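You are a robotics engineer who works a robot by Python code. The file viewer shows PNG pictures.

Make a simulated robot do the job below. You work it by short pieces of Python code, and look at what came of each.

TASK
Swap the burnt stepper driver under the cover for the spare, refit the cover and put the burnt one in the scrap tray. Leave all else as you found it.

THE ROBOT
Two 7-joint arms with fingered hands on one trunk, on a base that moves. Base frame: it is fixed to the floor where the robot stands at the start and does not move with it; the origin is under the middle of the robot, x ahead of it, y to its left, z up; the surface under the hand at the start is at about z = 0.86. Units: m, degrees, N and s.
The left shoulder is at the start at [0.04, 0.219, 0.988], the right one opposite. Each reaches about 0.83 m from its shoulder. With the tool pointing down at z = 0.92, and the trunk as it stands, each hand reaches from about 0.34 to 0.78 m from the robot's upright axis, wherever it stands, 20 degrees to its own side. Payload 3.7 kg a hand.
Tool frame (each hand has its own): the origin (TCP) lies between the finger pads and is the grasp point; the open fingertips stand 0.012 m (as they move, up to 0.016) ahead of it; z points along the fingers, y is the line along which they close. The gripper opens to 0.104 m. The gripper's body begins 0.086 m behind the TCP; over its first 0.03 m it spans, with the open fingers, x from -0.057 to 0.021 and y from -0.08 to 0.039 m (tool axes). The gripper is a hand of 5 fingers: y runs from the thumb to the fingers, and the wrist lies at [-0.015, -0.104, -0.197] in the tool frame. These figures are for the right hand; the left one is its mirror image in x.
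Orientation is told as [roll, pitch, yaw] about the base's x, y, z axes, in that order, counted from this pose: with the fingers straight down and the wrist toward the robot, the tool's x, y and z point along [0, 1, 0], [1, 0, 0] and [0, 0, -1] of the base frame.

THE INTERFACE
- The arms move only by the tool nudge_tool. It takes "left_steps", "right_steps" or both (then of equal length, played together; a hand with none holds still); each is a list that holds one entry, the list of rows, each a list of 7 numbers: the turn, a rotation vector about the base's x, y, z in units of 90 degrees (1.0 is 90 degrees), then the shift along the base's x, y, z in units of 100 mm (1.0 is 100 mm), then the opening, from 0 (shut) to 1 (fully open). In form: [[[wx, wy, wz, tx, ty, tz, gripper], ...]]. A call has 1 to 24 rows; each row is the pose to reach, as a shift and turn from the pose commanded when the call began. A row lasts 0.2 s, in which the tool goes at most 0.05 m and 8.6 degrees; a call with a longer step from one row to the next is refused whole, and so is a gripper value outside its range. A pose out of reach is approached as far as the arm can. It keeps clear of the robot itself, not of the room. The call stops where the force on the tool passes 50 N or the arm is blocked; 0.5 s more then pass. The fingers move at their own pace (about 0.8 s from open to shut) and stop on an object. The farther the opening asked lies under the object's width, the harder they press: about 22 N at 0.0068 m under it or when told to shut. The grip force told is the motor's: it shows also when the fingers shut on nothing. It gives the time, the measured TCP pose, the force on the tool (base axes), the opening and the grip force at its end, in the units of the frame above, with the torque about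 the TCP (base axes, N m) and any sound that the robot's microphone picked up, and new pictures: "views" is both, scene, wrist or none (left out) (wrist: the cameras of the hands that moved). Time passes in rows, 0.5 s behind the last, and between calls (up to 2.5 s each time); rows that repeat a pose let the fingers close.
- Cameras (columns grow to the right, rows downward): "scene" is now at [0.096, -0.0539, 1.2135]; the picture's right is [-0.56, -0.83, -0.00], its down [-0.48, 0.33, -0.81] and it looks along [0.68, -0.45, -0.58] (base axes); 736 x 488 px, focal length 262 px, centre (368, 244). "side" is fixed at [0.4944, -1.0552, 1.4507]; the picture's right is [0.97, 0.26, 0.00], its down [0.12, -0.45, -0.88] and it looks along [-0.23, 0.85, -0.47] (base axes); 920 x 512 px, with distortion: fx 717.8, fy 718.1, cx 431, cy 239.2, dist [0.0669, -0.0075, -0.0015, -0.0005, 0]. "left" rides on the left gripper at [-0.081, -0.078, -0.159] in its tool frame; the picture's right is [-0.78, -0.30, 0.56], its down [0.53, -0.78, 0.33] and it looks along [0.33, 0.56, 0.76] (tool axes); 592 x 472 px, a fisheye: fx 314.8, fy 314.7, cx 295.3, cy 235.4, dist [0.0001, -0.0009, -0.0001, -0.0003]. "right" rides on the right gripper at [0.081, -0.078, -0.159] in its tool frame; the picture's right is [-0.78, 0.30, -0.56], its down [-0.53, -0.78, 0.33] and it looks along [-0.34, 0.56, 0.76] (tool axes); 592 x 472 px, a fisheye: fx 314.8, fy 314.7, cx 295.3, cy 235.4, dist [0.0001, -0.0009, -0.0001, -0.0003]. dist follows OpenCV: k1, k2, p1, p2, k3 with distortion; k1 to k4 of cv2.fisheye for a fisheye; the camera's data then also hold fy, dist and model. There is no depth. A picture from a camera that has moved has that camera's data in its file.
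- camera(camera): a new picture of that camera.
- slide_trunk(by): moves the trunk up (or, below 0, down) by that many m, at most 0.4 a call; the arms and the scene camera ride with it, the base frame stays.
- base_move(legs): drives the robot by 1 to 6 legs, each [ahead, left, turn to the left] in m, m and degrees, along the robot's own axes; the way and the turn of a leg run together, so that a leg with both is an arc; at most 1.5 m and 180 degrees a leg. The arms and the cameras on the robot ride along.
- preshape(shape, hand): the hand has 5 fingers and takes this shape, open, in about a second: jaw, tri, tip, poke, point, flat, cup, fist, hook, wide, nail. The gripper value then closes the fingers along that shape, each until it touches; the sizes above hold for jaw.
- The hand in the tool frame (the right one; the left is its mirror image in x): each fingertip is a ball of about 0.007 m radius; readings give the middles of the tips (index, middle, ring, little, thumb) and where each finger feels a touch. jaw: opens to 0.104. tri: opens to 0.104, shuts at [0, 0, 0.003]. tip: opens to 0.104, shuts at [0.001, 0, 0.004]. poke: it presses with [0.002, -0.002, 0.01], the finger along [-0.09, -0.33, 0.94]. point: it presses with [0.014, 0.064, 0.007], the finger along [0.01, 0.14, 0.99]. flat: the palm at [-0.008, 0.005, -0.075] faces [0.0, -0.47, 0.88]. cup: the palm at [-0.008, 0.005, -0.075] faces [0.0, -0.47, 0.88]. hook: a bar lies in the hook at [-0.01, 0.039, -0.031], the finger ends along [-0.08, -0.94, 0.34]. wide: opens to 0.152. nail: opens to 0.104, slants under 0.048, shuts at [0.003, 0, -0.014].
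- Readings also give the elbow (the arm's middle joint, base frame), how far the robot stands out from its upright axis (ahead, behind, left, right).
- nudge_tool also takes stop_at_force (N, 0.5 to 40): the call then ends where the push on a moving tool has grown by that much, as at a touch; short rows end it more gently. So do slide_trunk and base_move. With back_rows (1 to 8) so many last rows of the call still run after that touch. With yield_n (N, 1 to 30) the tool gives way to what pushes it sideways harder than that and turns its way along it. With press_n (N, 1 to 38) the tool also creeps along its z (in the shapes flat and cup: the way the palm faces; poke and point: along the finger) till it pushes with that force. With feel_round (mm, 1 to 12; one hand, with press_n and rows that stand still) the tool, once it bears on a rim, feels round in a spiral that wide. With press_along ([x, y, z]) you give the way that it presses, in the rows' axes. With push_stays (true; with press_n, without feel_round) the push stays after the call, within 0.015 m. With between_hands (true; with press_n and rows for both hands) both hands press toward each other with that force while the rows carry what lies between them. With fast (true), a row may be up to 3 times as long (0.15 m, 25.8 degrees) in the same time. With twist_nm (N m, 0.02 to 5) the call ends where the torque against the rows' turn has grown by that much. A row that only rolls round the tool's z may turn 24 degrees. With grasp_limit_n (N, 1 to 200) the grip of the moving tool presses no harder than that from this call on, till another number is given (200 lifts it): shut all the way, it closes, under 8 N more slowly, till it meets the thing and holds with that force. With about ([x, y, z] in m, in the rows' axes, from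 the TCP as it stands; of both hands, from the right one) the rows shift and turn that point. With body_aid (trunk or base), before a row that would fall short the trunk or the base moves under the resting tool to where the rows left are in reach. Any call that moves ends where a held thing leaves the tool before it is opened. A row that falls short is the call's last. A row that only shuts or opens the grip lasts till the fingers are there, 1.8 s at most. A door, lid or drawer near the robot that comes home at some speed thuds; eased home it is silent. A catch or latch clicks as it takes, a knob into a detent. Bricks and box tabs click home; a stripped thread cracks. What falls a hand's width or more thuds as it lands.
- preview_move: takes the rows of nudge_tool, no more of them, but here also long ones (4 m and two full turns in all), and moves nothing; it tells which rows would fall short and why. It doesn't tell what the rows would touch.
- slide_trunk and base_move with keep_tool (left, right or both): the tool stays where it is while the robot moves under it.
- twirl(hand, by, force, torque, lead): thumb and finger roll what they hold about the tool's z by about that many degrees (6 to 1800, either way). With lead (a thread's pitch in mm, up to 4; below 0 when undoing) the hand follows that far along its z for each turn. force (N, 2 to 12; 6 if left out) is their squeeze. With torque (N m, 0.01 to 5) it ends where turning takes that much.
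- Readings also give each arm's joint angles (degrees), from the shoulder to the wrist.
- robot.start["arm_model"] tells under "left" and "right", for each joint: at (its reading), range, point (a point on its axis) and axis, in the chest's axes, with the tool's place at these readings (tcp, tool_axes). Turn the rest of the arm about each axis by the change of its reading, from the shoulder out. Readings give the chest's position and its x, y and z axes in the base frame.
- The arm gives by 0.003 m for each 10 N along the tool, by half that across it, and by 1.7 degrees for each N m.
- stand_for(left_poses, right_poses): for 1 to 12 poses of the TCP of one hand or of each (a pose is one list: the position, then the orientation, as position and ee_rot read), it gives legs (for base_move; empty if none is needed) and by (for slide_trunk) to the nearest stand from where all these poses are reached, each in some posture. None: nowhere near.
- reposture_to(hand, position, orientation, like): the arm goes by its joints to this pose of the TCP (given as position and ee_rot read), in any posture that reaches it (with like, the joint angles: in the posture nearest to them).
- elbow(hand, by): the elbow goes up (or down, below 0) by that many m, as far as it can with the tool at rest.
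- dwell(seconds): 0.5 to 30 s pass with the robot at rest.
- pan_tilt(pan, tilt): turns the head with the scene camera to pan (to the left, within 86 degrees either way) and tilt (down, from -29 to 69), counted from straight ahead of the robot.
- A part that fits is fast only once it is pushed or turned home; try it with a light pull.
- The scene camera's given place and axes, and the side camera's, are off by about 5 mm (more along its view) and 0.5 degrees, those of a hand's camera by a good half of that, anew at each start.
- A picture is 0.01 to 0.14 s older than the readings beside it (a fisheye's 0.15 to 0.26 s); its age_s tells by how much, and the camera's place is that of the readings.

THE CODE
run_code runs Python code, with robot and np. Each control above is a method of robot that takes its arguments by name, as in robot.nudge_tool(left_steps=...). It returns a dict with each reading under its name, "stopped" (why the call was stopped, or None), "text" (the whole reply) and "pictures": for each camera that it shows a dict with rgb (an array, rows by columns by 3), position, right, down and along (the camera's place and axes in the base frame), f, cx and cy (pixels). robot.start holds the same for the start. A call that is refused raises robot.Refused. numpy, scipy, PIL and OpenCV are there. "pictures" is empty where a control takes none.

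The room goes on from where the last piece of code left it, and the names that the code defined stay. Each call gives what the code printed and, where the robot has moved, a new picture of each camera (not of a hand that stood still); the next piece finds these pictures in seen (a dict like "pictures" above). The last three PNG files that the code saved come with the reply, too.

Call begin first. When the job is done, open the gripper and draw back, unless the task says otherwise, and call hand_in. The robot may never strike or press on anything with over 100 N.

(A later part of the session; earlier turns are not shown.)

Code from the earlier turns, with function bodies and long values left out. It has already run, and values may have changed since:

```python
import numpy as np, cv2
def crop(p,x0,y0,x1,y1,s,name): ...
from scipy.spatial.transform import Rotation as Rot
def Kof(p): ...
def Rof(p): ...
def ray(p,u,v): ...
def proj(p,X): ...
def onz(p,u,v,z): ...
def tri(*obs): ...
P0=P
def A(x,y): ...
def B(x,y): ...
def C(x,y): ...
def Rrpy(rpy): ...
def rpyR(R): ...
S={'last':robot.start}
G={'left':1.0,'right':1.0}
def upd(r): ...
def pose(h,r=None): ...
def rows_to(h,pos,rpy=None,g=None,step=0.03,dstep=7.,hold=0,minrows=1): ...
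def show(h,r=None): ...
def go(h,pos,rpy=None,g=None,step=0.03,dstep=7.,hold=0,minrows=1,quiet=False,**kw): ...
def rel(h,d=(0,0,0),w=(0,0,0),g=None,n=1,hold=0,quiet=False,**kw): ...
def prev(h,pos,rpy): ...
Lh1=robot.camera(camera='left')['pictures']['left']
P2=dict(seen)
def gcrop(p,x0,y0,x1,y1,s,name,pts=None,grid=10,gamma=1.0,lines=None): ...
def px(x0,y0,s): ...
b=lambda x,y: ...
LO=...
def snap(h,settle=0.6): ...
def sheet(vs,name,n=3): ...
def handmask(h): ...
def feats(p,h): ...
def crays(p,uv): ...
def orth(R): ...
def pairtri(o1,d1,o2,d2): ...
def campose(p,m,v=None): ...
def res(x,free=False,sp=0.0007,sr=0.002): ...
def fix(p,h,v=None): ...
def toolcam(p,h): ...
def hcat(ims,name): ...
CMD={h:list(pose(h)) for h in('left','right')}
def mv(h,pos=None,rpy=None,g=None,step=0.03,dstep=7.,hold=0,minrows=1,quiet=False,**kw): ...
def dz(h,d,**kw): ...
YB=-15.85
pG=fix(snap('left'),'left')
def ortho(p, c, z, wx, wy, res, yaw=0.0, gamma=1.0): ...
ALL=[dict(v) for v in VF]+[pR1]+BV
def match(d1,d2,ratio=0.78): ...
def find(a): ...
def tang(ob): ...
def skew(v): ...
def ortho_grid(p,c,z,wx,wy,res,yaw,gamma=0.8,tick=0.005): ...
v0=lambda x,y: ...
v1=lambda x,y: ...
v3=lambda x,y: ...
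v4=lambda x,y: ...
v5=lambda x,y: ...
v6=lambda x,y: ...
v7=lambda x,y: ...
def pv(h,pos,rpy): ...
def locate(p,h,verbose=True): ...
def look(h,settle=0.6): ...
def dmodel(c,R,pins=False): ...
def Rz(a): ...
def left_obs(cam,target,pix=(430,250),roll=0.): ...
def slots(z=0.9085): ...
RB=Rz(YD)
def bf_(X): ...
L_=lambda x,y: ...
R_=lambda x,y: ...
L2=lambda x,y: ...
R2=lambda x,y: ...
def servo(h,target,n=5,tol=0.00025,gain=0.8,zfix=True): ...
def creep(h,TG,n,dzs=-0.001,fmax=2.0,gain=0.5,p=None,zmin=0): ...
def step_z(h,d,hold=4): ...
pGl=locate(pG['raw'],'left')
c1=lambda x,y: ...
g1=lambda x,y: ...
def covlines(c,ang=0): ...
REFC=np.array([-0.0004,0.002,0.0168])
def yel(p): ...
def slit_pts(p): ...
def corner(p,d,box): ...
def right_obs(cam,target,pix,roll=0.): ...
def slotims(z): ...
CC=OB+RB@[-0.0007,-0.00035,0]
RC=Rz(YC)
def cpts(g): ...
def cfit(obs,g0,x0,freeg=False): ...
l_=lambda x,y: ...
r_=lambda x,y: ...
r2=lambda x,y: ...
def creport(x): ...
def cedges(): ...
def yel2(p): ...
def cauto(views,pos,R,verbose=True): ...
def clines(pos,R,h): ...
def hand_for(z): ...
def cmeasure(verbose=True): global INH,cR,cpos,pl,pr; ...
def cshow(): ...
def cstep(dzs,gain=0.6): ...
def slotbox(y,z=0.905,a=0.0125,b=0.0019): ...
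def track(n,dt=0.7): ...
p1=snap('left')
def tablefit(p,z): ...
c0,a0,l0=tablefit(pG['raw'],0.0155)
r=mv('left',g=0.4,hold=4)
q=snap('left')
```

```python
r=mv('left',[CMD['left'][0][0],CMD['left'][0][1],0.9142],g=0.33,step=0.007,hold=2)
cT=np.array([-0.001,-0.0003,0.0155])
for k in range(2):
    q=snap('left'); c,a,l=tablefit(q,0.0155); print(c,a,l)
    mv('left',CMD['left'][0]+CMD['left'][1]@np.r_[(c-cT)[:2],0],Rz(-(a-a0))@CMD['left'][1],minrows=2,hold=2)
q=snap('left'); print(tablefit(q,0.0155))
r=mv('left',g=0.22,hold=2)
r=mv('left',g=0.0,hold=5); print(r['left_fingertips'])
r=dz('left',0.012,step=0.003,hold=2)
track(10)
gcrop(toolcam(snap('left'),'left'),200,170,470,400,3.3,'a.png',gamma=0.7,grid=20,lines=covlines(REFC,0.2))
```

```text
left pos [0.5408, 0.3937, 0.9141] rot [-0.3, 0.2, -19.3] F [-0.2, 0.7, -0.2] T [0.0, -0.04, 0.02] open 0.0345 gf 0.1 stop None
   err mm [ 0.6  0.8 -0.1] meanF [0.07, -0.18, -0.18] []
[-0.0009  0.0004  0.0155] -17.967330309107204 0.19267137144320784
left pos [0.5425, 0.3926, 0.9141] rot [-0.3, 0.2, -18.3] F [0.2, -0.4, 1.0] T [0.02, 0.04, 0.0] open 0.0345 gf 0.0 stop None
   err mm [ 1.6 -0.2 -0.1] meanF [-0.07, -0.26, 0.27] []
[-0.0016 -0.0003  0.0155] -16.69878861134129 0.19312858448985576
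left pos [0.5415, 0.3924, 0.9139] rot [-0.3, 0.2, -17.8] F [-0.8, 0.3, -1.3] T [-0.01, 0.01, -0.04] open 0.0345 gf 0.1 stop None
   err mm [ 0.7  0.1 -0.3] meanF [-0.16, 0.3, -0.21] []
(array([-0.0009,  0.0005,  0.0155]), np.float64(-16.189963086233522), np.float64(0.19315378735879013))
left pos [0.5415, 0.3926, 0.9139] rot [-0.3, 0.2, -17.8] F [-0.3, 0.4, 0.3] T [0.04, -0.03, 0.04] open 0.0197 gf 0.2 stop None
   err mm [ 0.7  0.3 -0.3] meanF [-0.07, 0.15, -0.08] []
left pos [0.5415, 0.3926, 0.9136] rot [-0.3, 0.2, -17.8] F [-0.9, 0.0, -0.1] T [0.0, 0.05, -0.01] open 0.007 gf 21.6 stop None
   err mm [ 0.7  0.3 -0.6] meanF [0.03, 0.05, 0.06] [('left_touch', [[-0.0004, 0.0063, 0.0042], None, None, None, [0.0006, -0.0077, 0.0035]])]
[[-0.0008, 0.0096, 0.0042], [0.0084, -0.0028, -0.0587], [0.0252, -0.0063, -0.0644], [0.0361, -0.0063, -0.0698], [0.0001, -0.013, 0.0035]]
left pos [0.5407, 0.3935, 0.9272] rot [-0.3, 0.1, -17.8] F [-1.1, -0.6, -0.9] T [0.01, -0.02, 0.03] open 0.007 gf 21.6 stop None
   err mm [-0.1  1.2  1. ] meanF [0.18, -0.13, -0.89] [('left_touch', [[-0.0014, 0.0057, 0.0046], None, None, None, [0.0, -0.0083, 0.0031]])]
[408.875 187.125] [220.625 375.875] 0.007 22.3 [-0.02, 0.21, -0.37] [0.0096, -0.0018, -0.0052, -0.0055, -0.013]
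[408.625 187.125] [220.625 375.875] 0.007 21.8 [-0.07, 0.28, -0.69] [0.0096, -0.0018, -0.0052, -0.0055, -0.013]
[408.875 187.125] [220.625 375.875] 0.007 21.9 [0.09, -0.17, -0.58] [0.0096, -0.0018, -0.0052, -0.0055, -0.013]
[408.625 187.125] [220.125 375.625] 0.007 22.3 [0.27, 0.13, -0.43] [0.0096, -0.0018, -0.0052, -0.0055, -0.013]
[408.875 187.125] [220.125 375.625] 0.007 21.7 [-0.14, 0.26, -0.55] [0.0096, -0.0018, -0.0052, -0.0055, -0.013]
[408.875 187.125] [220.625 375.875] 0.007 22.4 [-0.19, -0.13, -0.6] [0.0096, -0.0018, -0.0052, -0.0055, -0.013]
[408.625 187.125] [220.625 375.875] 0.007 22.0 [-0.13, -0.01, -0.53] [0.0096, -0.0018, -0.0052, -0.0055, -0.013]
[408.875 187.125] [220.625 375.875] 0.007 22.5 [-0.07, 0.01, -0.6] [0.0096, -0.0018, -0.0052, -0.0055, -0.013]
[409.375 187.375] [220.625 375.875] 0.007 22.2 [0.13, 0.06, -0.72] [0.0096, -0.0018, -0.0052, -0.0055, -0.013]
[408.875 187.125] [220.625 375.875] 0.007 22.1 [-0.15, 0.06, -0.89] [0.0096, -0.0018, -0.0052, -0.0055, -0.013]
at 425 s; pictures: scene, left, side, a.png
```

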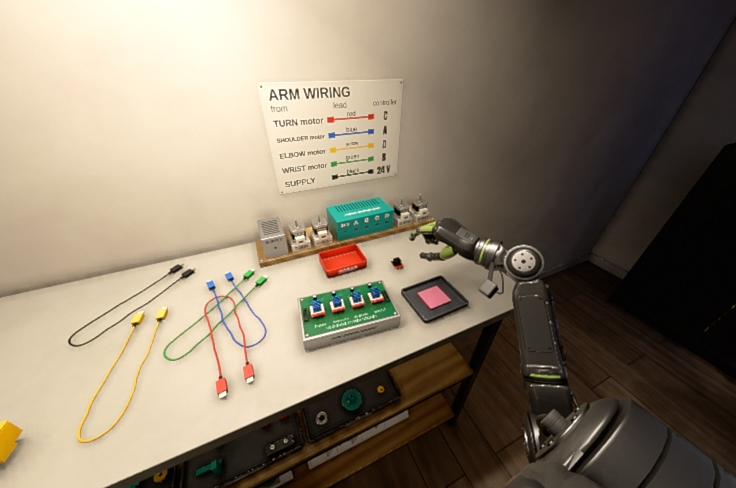

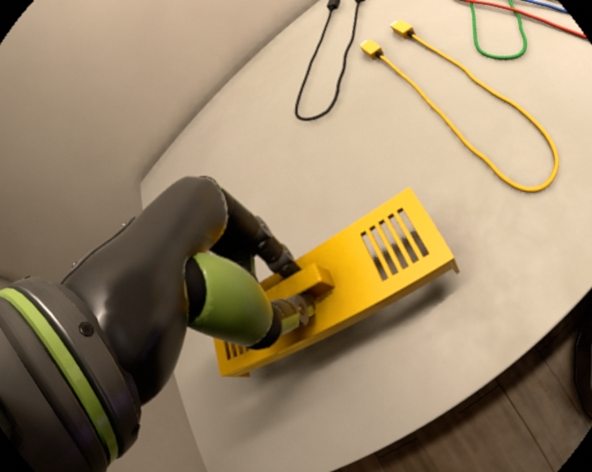

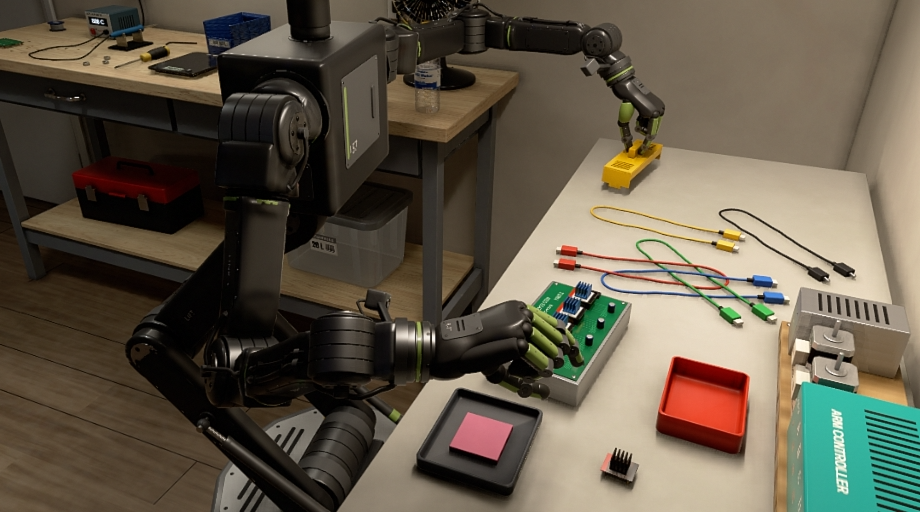

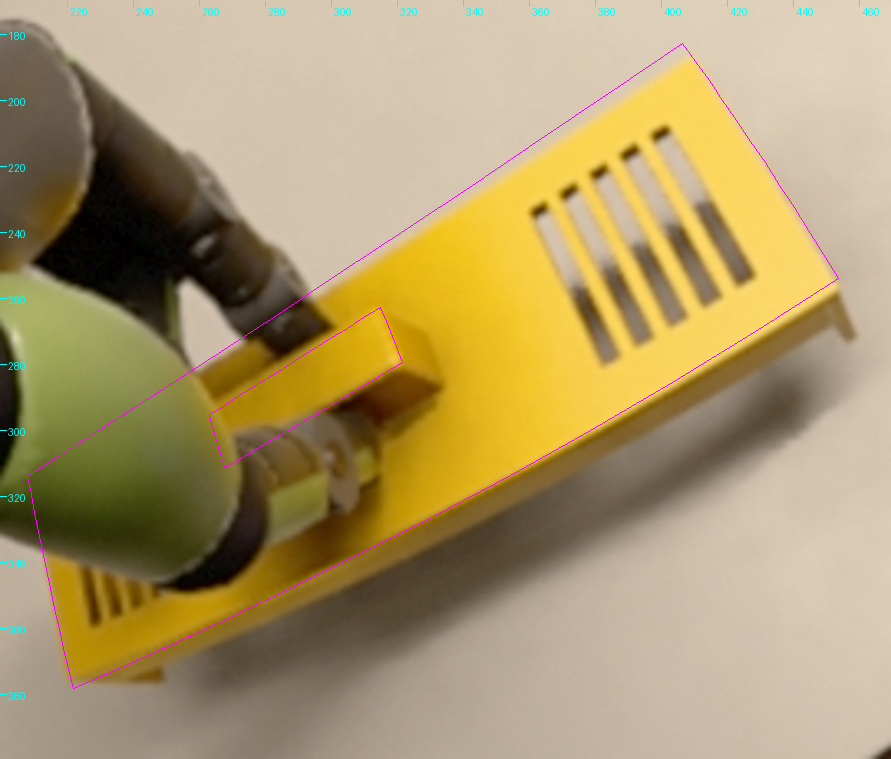

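```python
r=mv('left',[0.53,0.38,1.02],step=0.012)
r=mv('left',[0.48,0.0,1.03],[0,0,YB],step=0.016)
r=mv('left',[0.464,-0.239,1.02],step=0.016)
track(1)
r=mv('left',[0.464,-0.239,0.98],step=0.008,hold=1)
r=mv('left',[0.464,-0.239,0.966],step=0.004,hold=2)
track(2)
pl=look('left'); pr=look('right')
hcat([gcrop(pr,35,185,145,285,10,None,gamma=0.6),gcrop(pr,0,75,60,145,10,None,gamma=0.6)],'a.png')
hcat([gcrop(pl,385,172,470,290,9,None,gamma=0.7),gcrop(pl,205,335,270,390,10,None,gamma=0.7)],'b.png')
```

```text
left pos [0.5305, 0.3797, 1.019] rot [-0.3, 0.2, -17.8] F [-0.4, 0.2, -0.9] T [-0.02, -0.03, 0.01] open 0.007 gf 21.6 stop None
   err mm [ 0.5 -0.3 -1. ] meanF None [('left_touch', [[-0.0011, 0.0052, 0.0043], None, None, None, [0.0, -0.0085, 0.0029]])]
left pos [0.4799, -0.0002, 1.0292] rot [-0.1, 0.0, -16.1] F [0.4, -0.4, -0.4] T [0.01, 0.0, -0.03] open 0.0074 gf 21.9 stop None
   err mm [-0.1 -0.2 -0.8] meanF None [('left_touch', [[-0.0016, 0.0063, 0.0047], None, None, None, [-0.001, -0.0079, 0.0024]])]
left pos [0.4646, -0.2389, 1.0203] rot [-0.3, -0.1, -15.7] F [-0.1, -0.3, -1.0] T [0.06, -0.03, 0.0] open 0.0067 gf 21.6 stop None
   err mm [0.6 0.1 0.3] meanF None [('left_touch', [[-0.0009, 0.0061, 0.004], None, None, None, [-0.0012, -0.0073, 0.0037]])]
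[408.125 186.125] [222.125 376.875] 0.0067 21.7 [-0.17, 0.26, -0.93] [0.0096, -0.0018, -0.0044, -0.0055, -0.0121]
left pos [0.4633, -0.2391, 0.9803] rot [-0.3, -0.1, -15.7] F [0.8, 0.1, -0.8] T [0.0, 0.02, 0.01] open 0.0067 gf 22.3 stop None
   err mm [-0.7 -0.1  0.3] meanF None [('left_touch', [[-0.0009, 0.0067, 0.0041], None, None, None, [-0.0003, -0.0079, 0.0033]])]
left pos [0.4654, -0.2388, 0.9658] rot [-0.3, -0.1, -15.7] F [-0.1, 0.2, -0.7] T [0.0, 0.0, 0.0] open 0.0067 gf 22.1 stop None
   err mm [ 1.4  0.2 -0.2] meanF [0.41, 0.21, -0.59] [('left_touch', [[-0.0012, 0.0054, 0.0046], None, None, None, [-0.0005, -0.0077, 0.0029]])]
[409.375 187.625] [221.625 375.125] 0.0061 22.1 [0.15, -0.03, -0.95] [0.0096, -0.0018, -0.0044, -0.0055, -0.0133]
[410.625 188.125] [220.875 373.875] 0.006 21.9 [-0.29, 0.17, -0.6] [0.0096, -0.0018, -0.0044, -0.0055, -0.0133]
left located: inliers 200 / 249 shift [-0.1  0.7  0.8] TCP [ 0.4635 -0.2379  0.9674] [ -0.22  -0.11 -15.63] | vs cmd [-0.5  1.1  1.4]
right located: inliers 177 / 224 shift [0.9 0.8 1. ] TCP [ 0.4712 -0.4445  0.9758] [ -4.53 -49.91  21.53] | vs cmd [1.2 0.5 0.8]
at 442 s; pictures: scene, left, side, a.png, b.png
```

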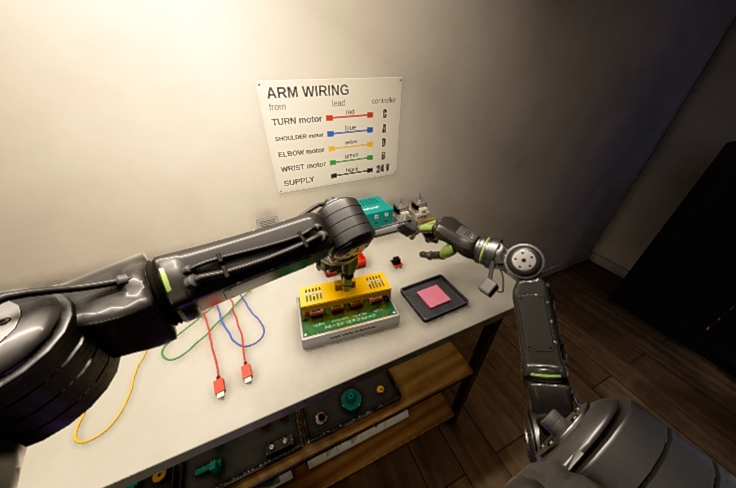

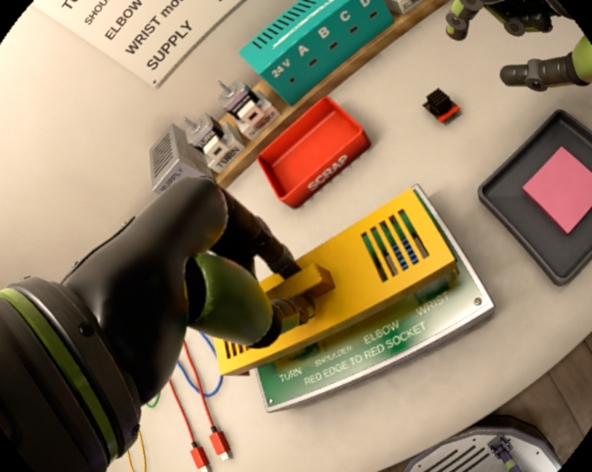

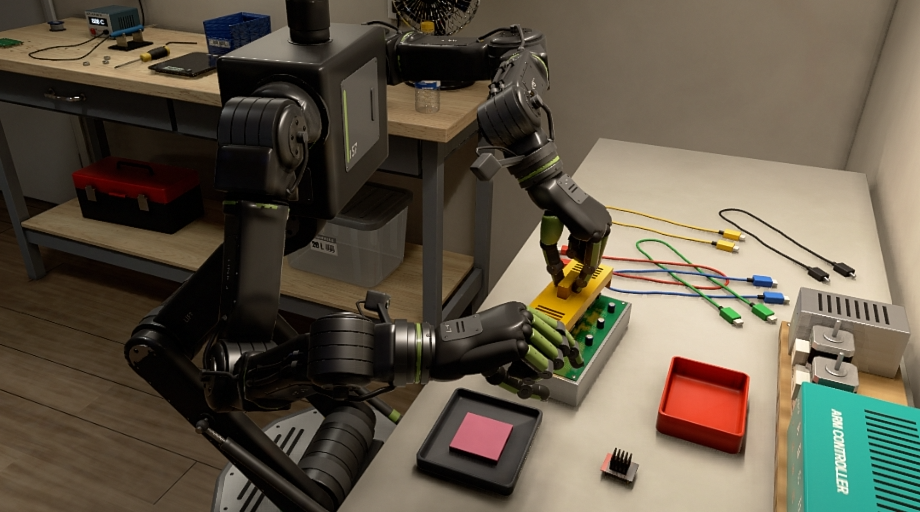

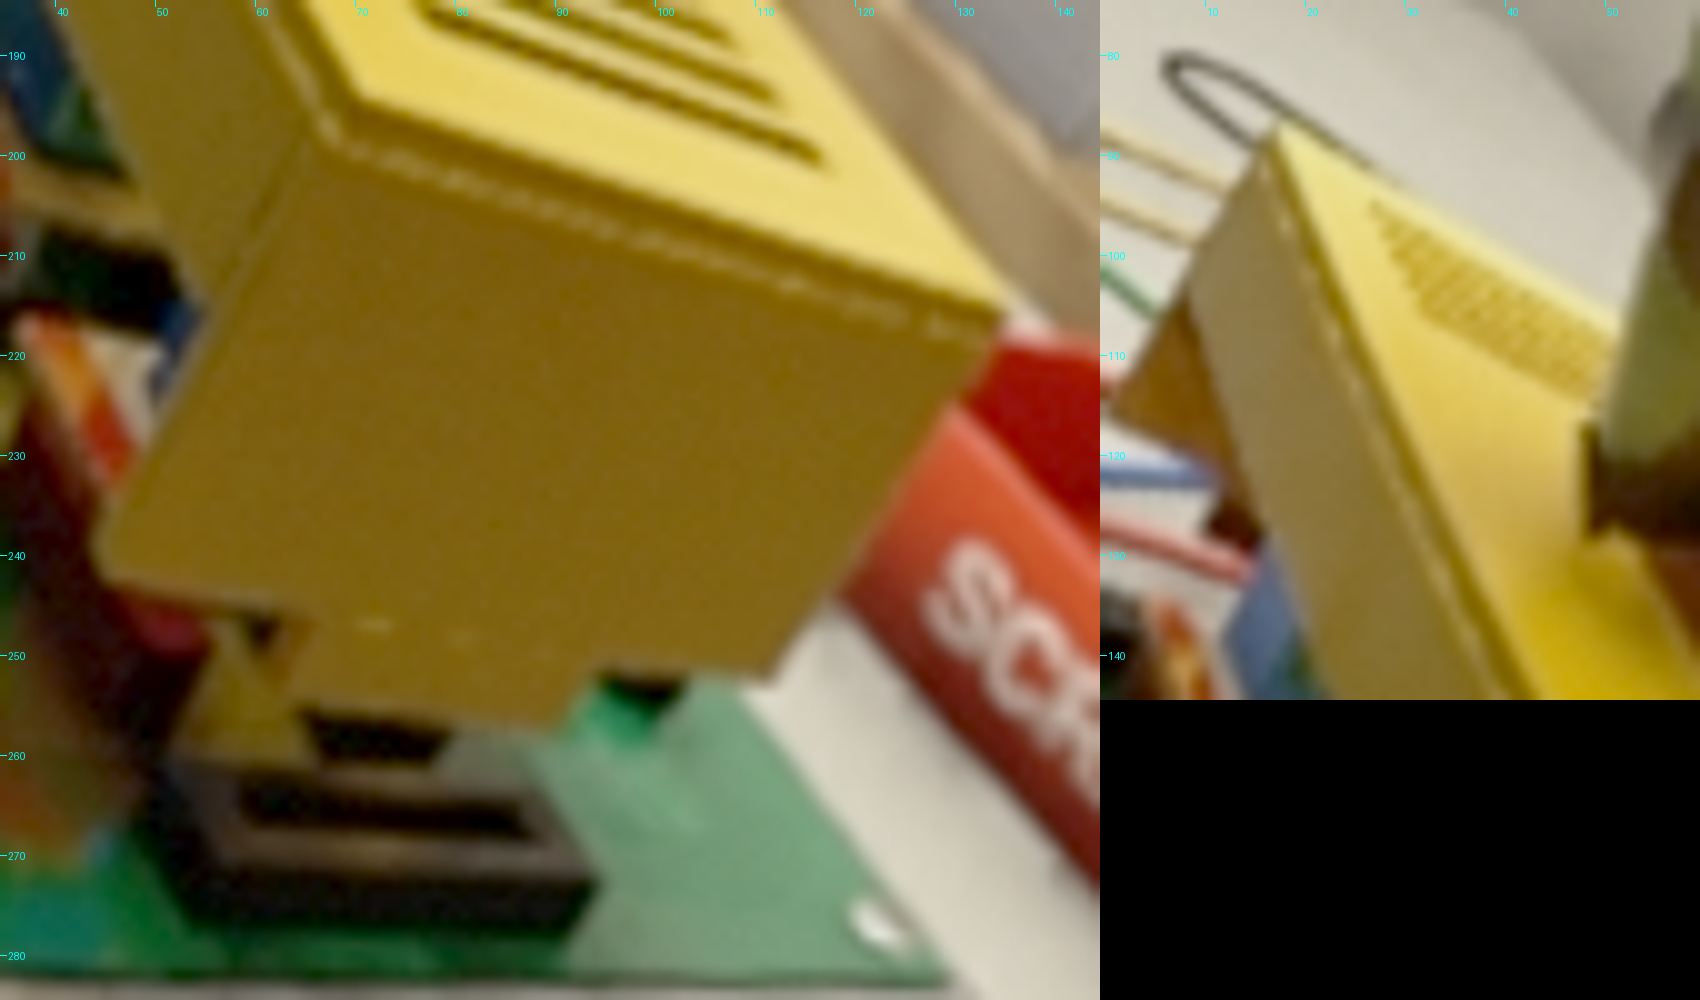

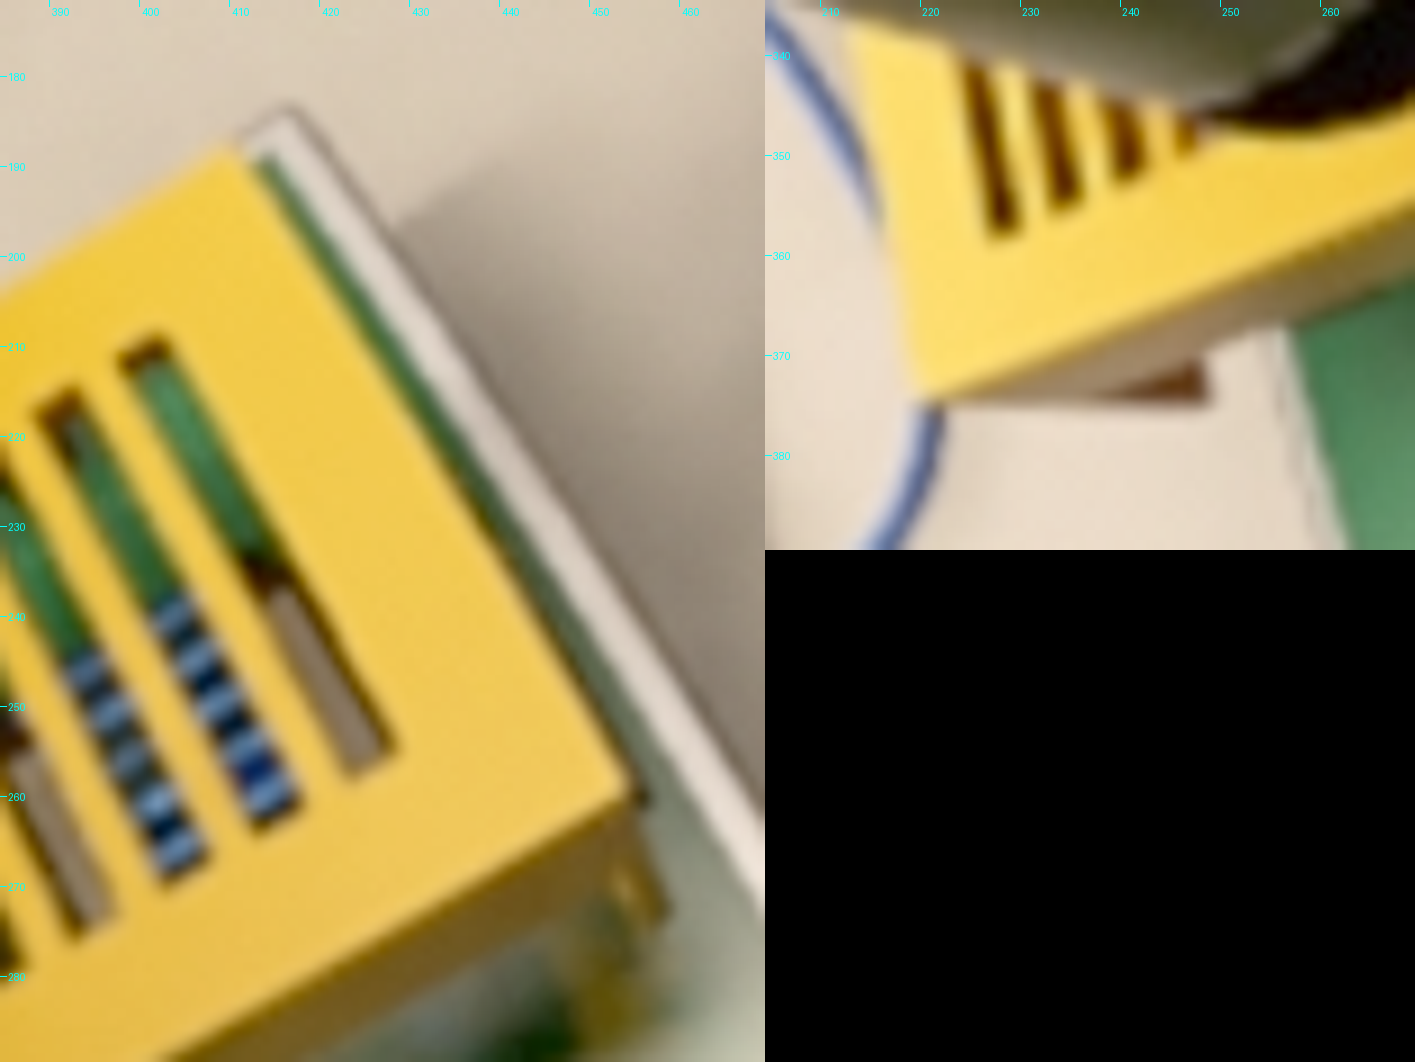

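```python
def cpts(g):
    a,b,hw,tw,ht,t=g
    return {'FRt':(a,-b,0),'NRt':(-a,-b,0),'NLt':(-a,b,0),'FLt':(a,b,0),'NRb':(-a,-b,-hw),'NRbi':(-a,-b+t,-hw),'FRb':(a,-b,-hw),'NLb':(-a,b,-hw),'NLbi':(-a,b-t,-hw),
            'tRn':(-tw,-b,-ht),'tRf':(tw,-b,-ht),'tRnt':(-tw,-b,-hw),'tRft':(tw,-b,-hw),'tLn':(-tw,b-t,-ht)}
rA=lambda x,y:px(35,185,10)(pr,x,y); rB=lambda x,y:px(0,75,10)(pr,x-1100,y); lA=lambda x,y:px(385,172,9)(pl,x,y); lB=lambda x,y:px(205,335,10)(pl,x-765,y)
obs=[('NRt',rA(360,100)),('FRt',rA(1008,316)),('NRb',rA(107,581)),('NRbi',rA(88,550)),('FRb',rA(770,682)),('tRn',rA(290,710)),('tRf',rA(560,737)),('tRft',rA(598,668)),('tRnt',rA(322,625)),
     ('NLt',rB(1278,118)),('NLbi',rB(1108,420)),('tLn',rB(1200,530)),('FRt',lA(233,140)),('NRt',lA(634,787)),('NRb',lA(675,915)),('NLt',lB(920,406)),('NLbi',lB(1214,408))]
s=cfit(obs,np.array([0.028,0.0925,0.031,0.0115,0.0377,0.003]),[CC[0],CC[1],0.952],True)
GC=s.x[6:]; print('geom',GC*1000,'res',s.fun.round(1)); mpos,mR=creport(s.x)
def cedges():
    a,b,hw,tw,ht,t=GC; hs=0.0175
    return {'left':[((a,-b+0.003,0),(a,-0.03,0)),((a-0.002,-b,0),(-a+0.002,-b,0)),((-a+0.002,b,0),(-a+0.020,b,0)),((-a,b,-0.004),(-a,b,-hw+0.002))],
       'right':[((a,-b+0.003,0),(a,-0.04,0)),((a,-b,-0.003),(a,-b,-hw+0.002)),((a-0.002,-b,-hw),(tw+0.004,-b,-hw)),((-a+0.002,-b,-hw),(-tw-0.006,-b,-hw)),
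                ((-a,-b+t,-hs-0.002),(-a,-b+t,-hw+0.002)),((-a,b,-0.003),(-a,b,-hw+0.003)),((-a+0.003,b,0),(a-0.015,b,0))]}
print('edge fit'); cpos,cR=cauto({'left':pl,'right':pr},mpos,mR)
# the seated cover at the start, from the corners picked then
o0=[]
mp={id(P2['left']):locate(P2['left'],'left',False),id(Lh1):ALL[8],id(P0['left']):ALL[9]}
for k,kk in (('cvNL','NLt'),('cvNR','NRt'),('cvFL','FLt'),('cvFR','FRt')):
    o0+=[(kk,(mp[id(o[0])],o[1],o[2])) for o in LO[k]]
o0+=[(k,px(200,170,3)(pGl,x-810,y)) for k,x,y in (('NLt',876,625),('NRt',1572,252),('FRt',1430,38))]
o0+=[(k,px(10,140,5)(ALL[12],x,y)) for k,x,y in (('NLt',143,375),('FLt',357,114),('FRt',1259,722),('NRt',1140,1013))]
s0=cfit(o0,GC,[CC[0],CC[1],0.934]); print('start',s0.fun.round(1)); creport(s0.x)
cshow()
```

```text
geom [27.4849 92.0551 31.6625 11.2591 37.8301  2.7372] res [-0.5  0.7  0.6 -0.2 -0.3  0.2  0.1  0.2  0.2  0.7 -0.8 -0.9 -0.6 -0.1 -0.1 -0.5  0.2 -0.5 -0.7 -0.4 -0.5 -0.2  0.   0.4  0.1 -0.2 -0.3 -0.4  0.3 -0.7 -0.3
 -0.3  0.1 -0.5 -0.3 -0.2  0.3 -0.1  0.1 -0.1]
centre [ -0.5  -1.  953.7] rot (board axes) [ 0.37  0.71 -1.43]
right tab [-3.2 -0.7 10.3]
left tab [ 1.3 -0.8 11.5]
edge fit
n 73 med 0.32
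centre [ -0.6  -1.6 954. ] rot (board axes) [ 0.59  0.69 -1.58]
right tab [-3.5 -1.1 10.2]
left tab [ 1.5 -1.2 12.1]
start [ 0.2  0.4 -0.2  0.2 -0.1 -0.8 -0.1  0.5  0.  -0.3 -0.3  0.1  0.6 -0.4 -0.3 -0.2  0.4  0.   0.3  0.1 -0.   0.5 -0.3 -0.3 -0.1  0.6  0.2  0.3  0.1  0.   0.3
  0.1  0.  -0.4]
centre [ -0.3  -0.6 938.7] rot (board axes) [ 0.55 -1.11  0.07]
right tab [ 0.6 -0.3 -5. ]
left tab [ 0.3 -0.3 -3.3]
at 442 s; pictures: a.png, b.png
```

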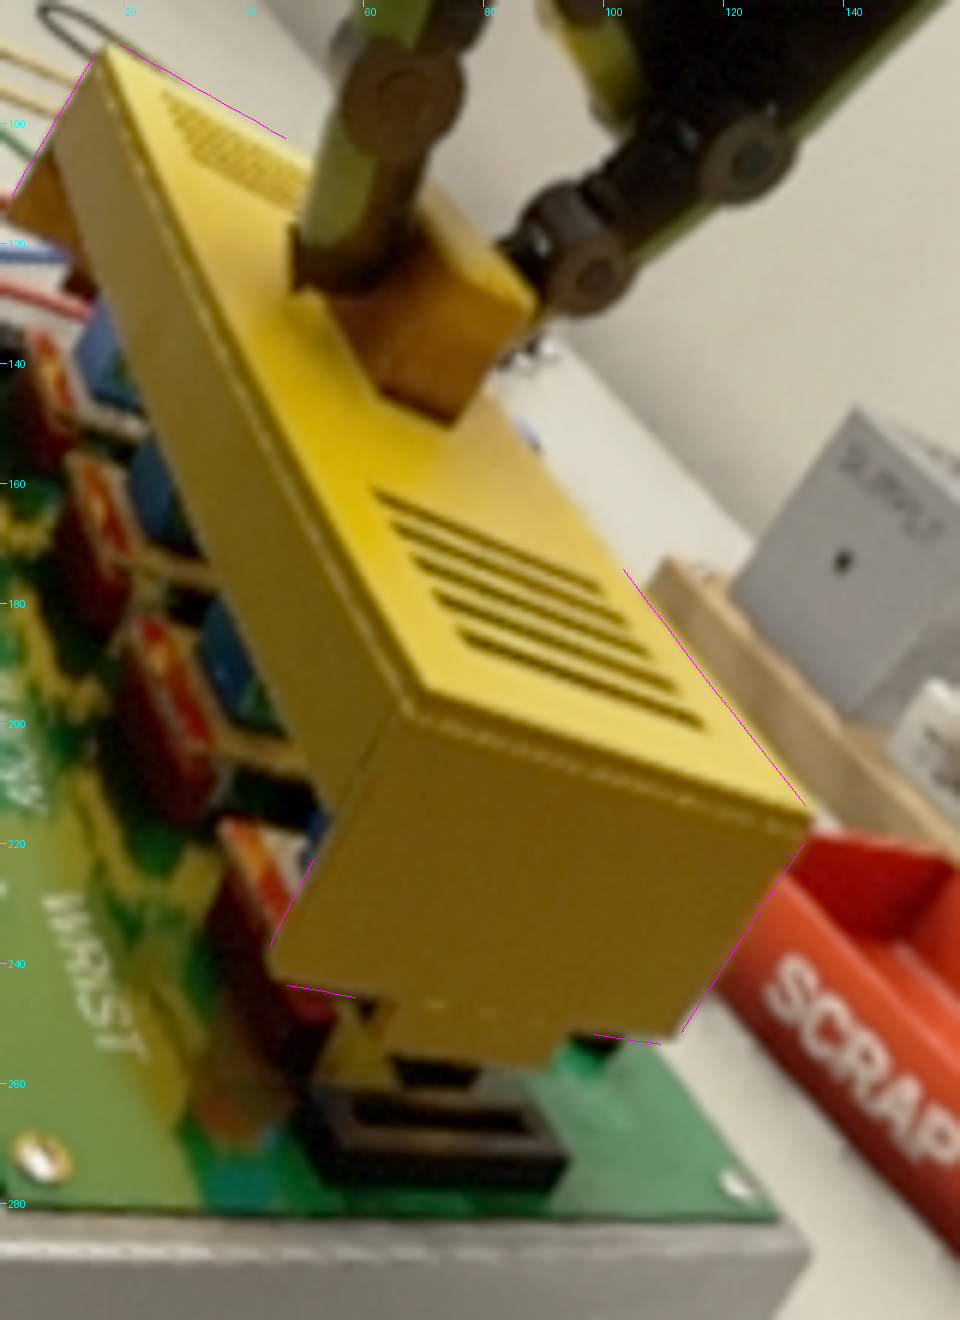

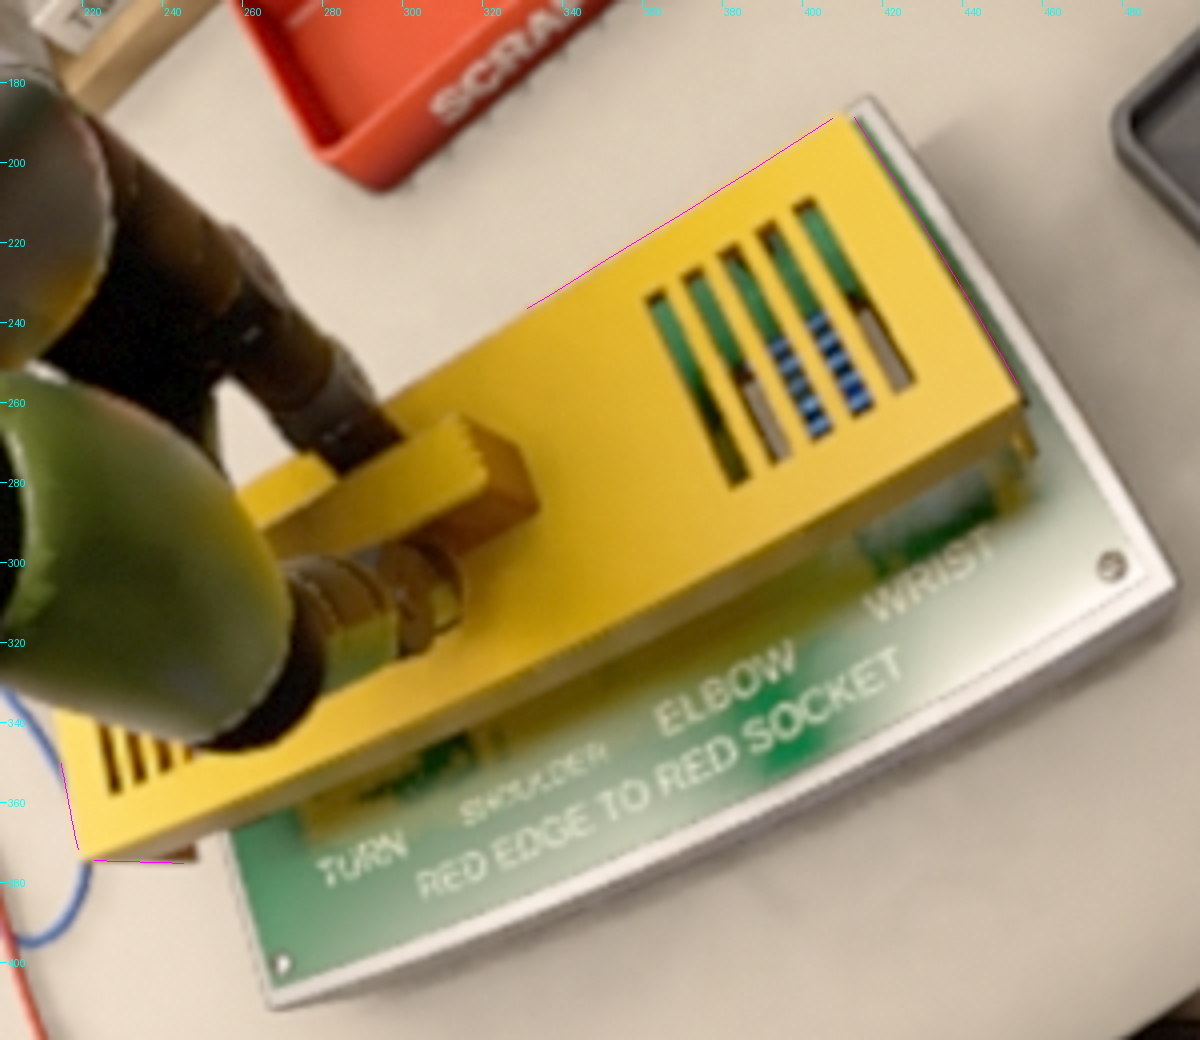

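```python
INH=(pl['Rv'].T@(cpos-pl['pv']),pl['Rv'].T@cR)
BIAS=RC@[0,-0.0003,0]
def cstep(dzs,gain=0.6,rg=(0,0,0.6),hold=3):
    w=-RC@((RC.T@Rot.from_matrix(cR@RC.T).as_rotvec())*np.array(rg)); dR=Rot.from_rotvec(w).as_matrix()
    tab=pl['pv']+dR@(cpos+cR@[0,0,-GC[4]]-pl['pv'])
    e=np.r_[(CC+BIAS-tab)[:2],0]
    r=mv('left',CMD['left'][0]+gain*e+[0,0,dzs],dR@CMD['left'][1],hold=hold,quiet=True,step=0.002); f=np.array(r['left_mean force'])
    cmeasure(False)
    S['tabs']=tabs=[(RC.T@(cpos+cR@[0,y,-GC[4]]-CC)*1000-[0,y*1000,905]).round(1) for y in(-0.091,0.091)]
    print('cmd z %.4f'%CMD['left'][0][2],'TCPz %.4f'%pl['pv'][2],'R',tabs[0],'L',tabs[1],'F',(RB.T@f).round(1),'T',r['left_torque'],r['stopped'],r.get('heard'))
    return f,r
cstep(-0.004,1.0,(0.8,0.8,1.0))
cstep(-0.003,0.7,(0.3,0,0.7))
cstep(-0.001,0.6)
cstep(0,0.6)
hcat([gcrop(pr,40,240,110,285,12,None,gamma=0.45),gcrop(pr,40,240,110,285,12,None,gamma=0.45,lines=slotbox(-0.091))],'a.png')
```

```text
cmd z 0.9620 TCPz 0.9634 R [-0.3 -0.2  6.7] L [ 0.3 -0.2  8.1] F [ 0.4 -0.  -1.1] T [0.02, 0.0, 0.0] None None
cmd z 0.9590 TCPz 0.9600 R [0.  0.6 3.2] L [0.8 0.5 5.4] F [ 0.3 -0.3 -0.3] T [0.01, 0.01, 0.01] None None
cmd z 0.9580 TCPz 0.9590 R [ 1.9 -0.7  2.9] L [-1.4 -0.7  5.7] F [ 0.1 -0.  -0.5] T [-0.03, 0.02, 0.0] None None
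cmd z 0.9580 TCPz 0.9591 R [ 1.5 -0.3  2.8] L [-0.3 -0.3  5.8] F [-0.1 -0.3 -0.6] T [-0.03, 0.0, 0.01] None None
at 449 s; pictures: scene, left, side, a.png
```

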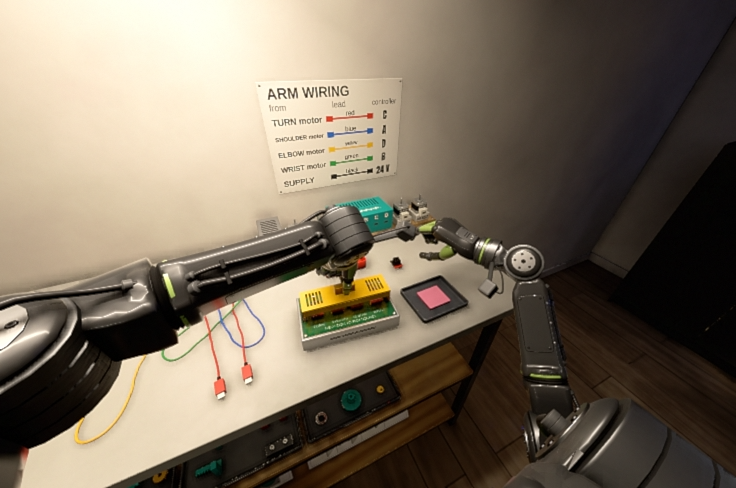

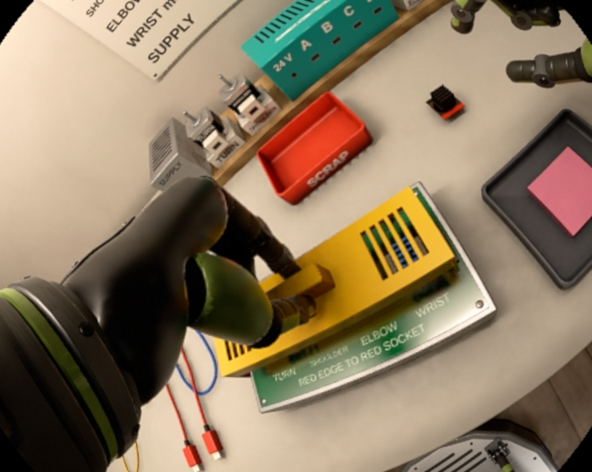

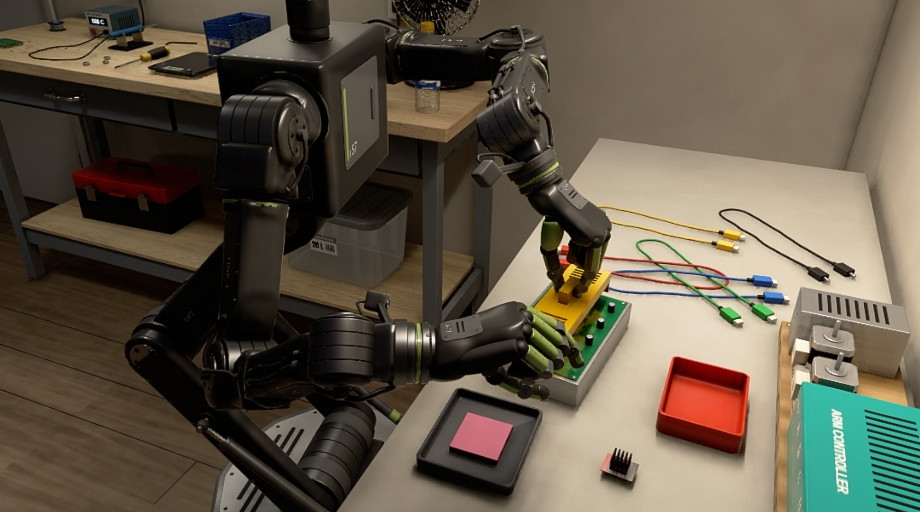

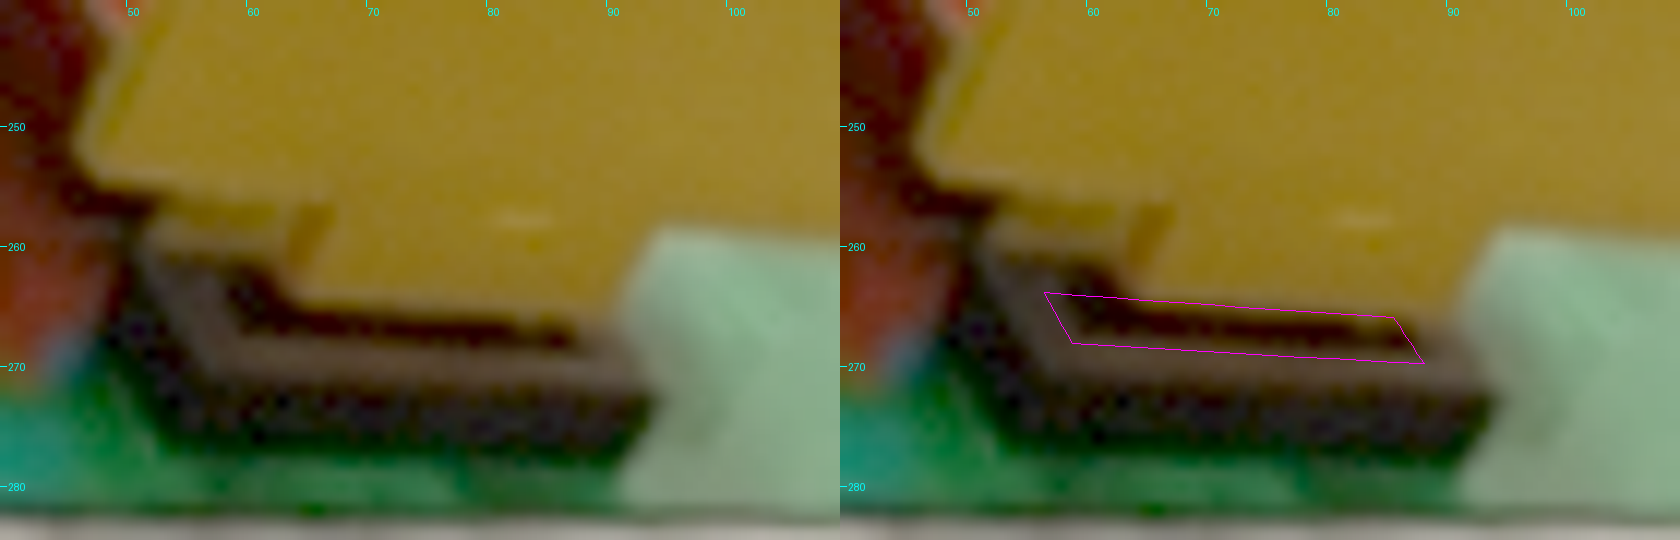

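```python
for k in range(16):
    R_t,L_t=S['tabs']
    okR=R_t[2]<-0.8 or R_t[2]>2.2 or (abs(R_t[0])<0.8 and abs(R_t[1]+0.3)<0.5)
    okL=L_t[2]<-0.8 or L_t[2]>2.2 or (abs(L_t[0])<0.9 and abs(L_t[1]+0.3)<0.6)
    f,r=cstep(-0.0012 if okR and okL else 0,0.5,(0,0,0.6))
    if f[2]>1.2 or np.linalg.norm(f[:2])>3 or r['stopped'] or max(S['tabs'][0][2],S['tabs'][1][2])<-2: break
hcat([gcrop(pr,40,240,110,285,12,None,gamma=0.45),gcrop(pr,0,90,50,145,10,None,gamma=0.45)],'a.png')
```

```text
cmd z 0.9568 TCPz 0.9578 R [-0.1 -0.1  1.2] L [-0.2 -0.2  5.6] F [-0.1  0.2 -0.6] T [-0.06, 0.01, -0.01] None None
cmd z 0.9556 TCPz 0.9563 R [ 0.3  0.4 -0.6] L [0.4 0.3 5.7] F [ 0.1 -0.3 -1. ] T [0.0, 0.01, -0.02] None None
cmd z 0.9556 TCPz 0.9563 R [ 0.2  0.2 -0.4] L [0.2 0.1 5.5] F [-0.1 -0.  -0.8] T [-0.01, -0.03, 0.04] None None
cmd z 0.9556 TCPz 0.9562 R [ 0.2  0.3 -0.6] L [0.3 0.2 5.6] F [ 0.4 -0.1 -0.9] T [-0.04, 0.02, -0.01] None None
cmd z 0.9556 TCPz 0.9568 R [-0.6  0.   0.6] L [-0.2 -0.1  5.5] F [-0.   0.  -0.7] T [0.0, -0.02, 0.03] None None
cmd z 0.9544 TCPz 0.9553 R [-0.4 -0.3 -2.7] L [-0.  -0.5  5.9] F [-0.1  0.1 -0.1] T [0.01, 0.0, -0.02] None None
cmd z 0.9532 TCPz 0.9543 R [ 0.1 -0.1 -4. ] L [ 0.3 -0.3  5.7] F [ 0.2 -0.4 -0.6] T [-0.01, 0.05, 0.0] None None
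cmd z 0.9520 TCPz 0.9529 R [-0.5  0.2 -5.3] L [-0.2 -0.2  5.5] F [-0.4  0.4  0. ] T [-0.02, -0.01, 0.02] None None
cmd z 0.9508 TCPz 0.9523 R [-0.3  0.5 -5.4] L [0.1 0.2 5.5] F [-1.2  2.1  1.5] T [0.0, -0.03, 0.0] None snap
at 463 s; pictures: scene, left, side, a.png
```

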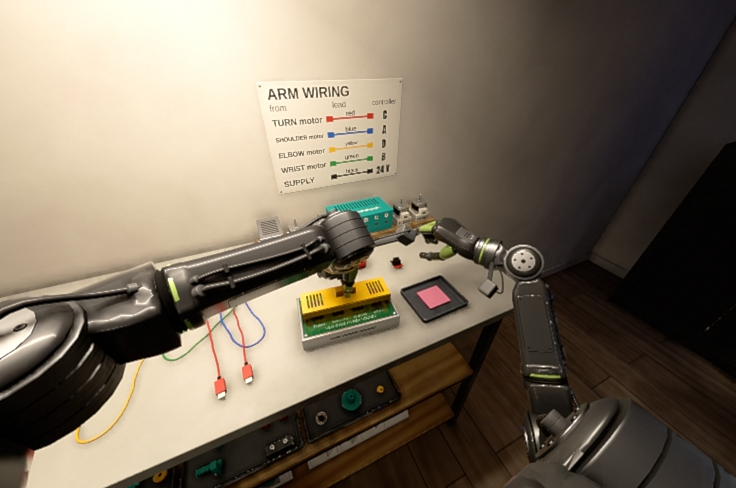

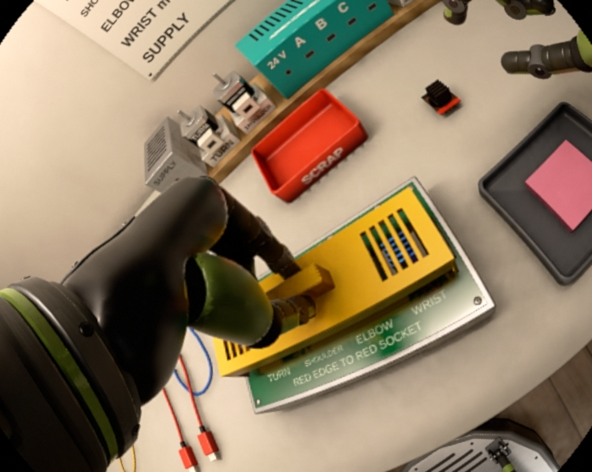

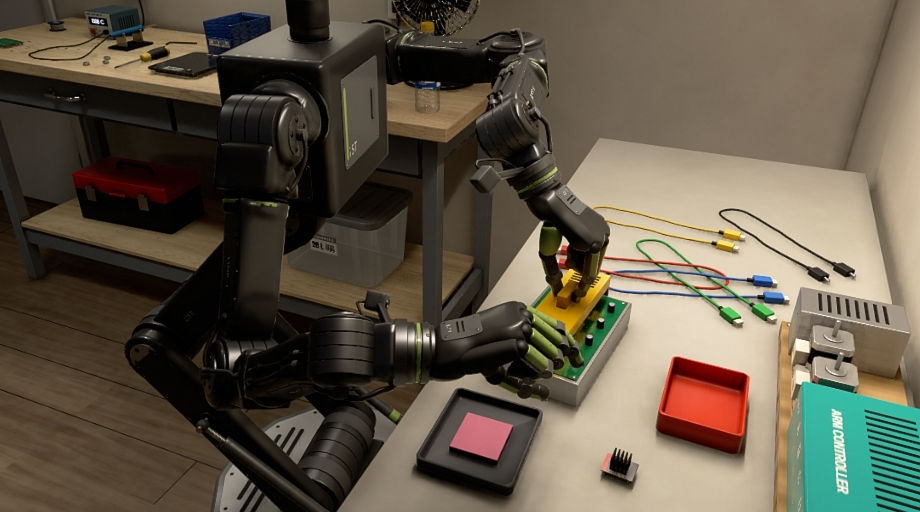

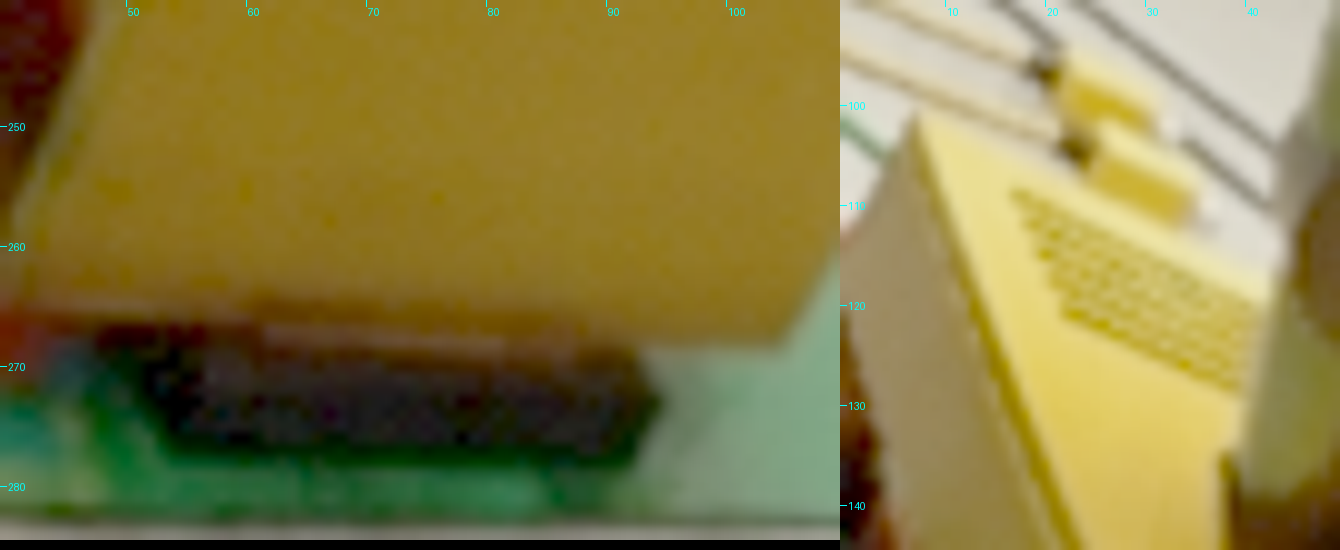

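```python
NLs=tri((pr,0+(917-840)/10-.5,90+110/10-.5),(pl,*corner(pl,(-0.8,1),(205,350,240,395))))
print('near-left top',(RC.T@(NLs[0]-CC)*1000).round(1),NLs[1])
def seatlines(z=0.9375):
    a,b=0.0277,0.0925; c=np.array([CC[0],CC[1],z]); q=[c+RC@x for x in np.array([(-a,-b,0),(a,-b,0),(a,b,0),(-a,b,0)])]
    return [(q[i],q[(i+1)%4]) for i in range(4)]
hcat([gcrop(pl,200,165,470,400,3.4,None,gamma=0.7,grid=20,lines=seatlines()),gcrop(pGl,200,165,470,400,3.4,None,gamma=0.7,grid=20,lines=seatlines())],'a.png')
gcrop(pr,0,80,160,300,6,'b.png',gamma=0.7,grid=20,lines=seatlines())
```

```text
near-left top [-27.4  90.2 939. ] [0.1, 0.1]
at 463 s; pictures: a.png, b.png
```

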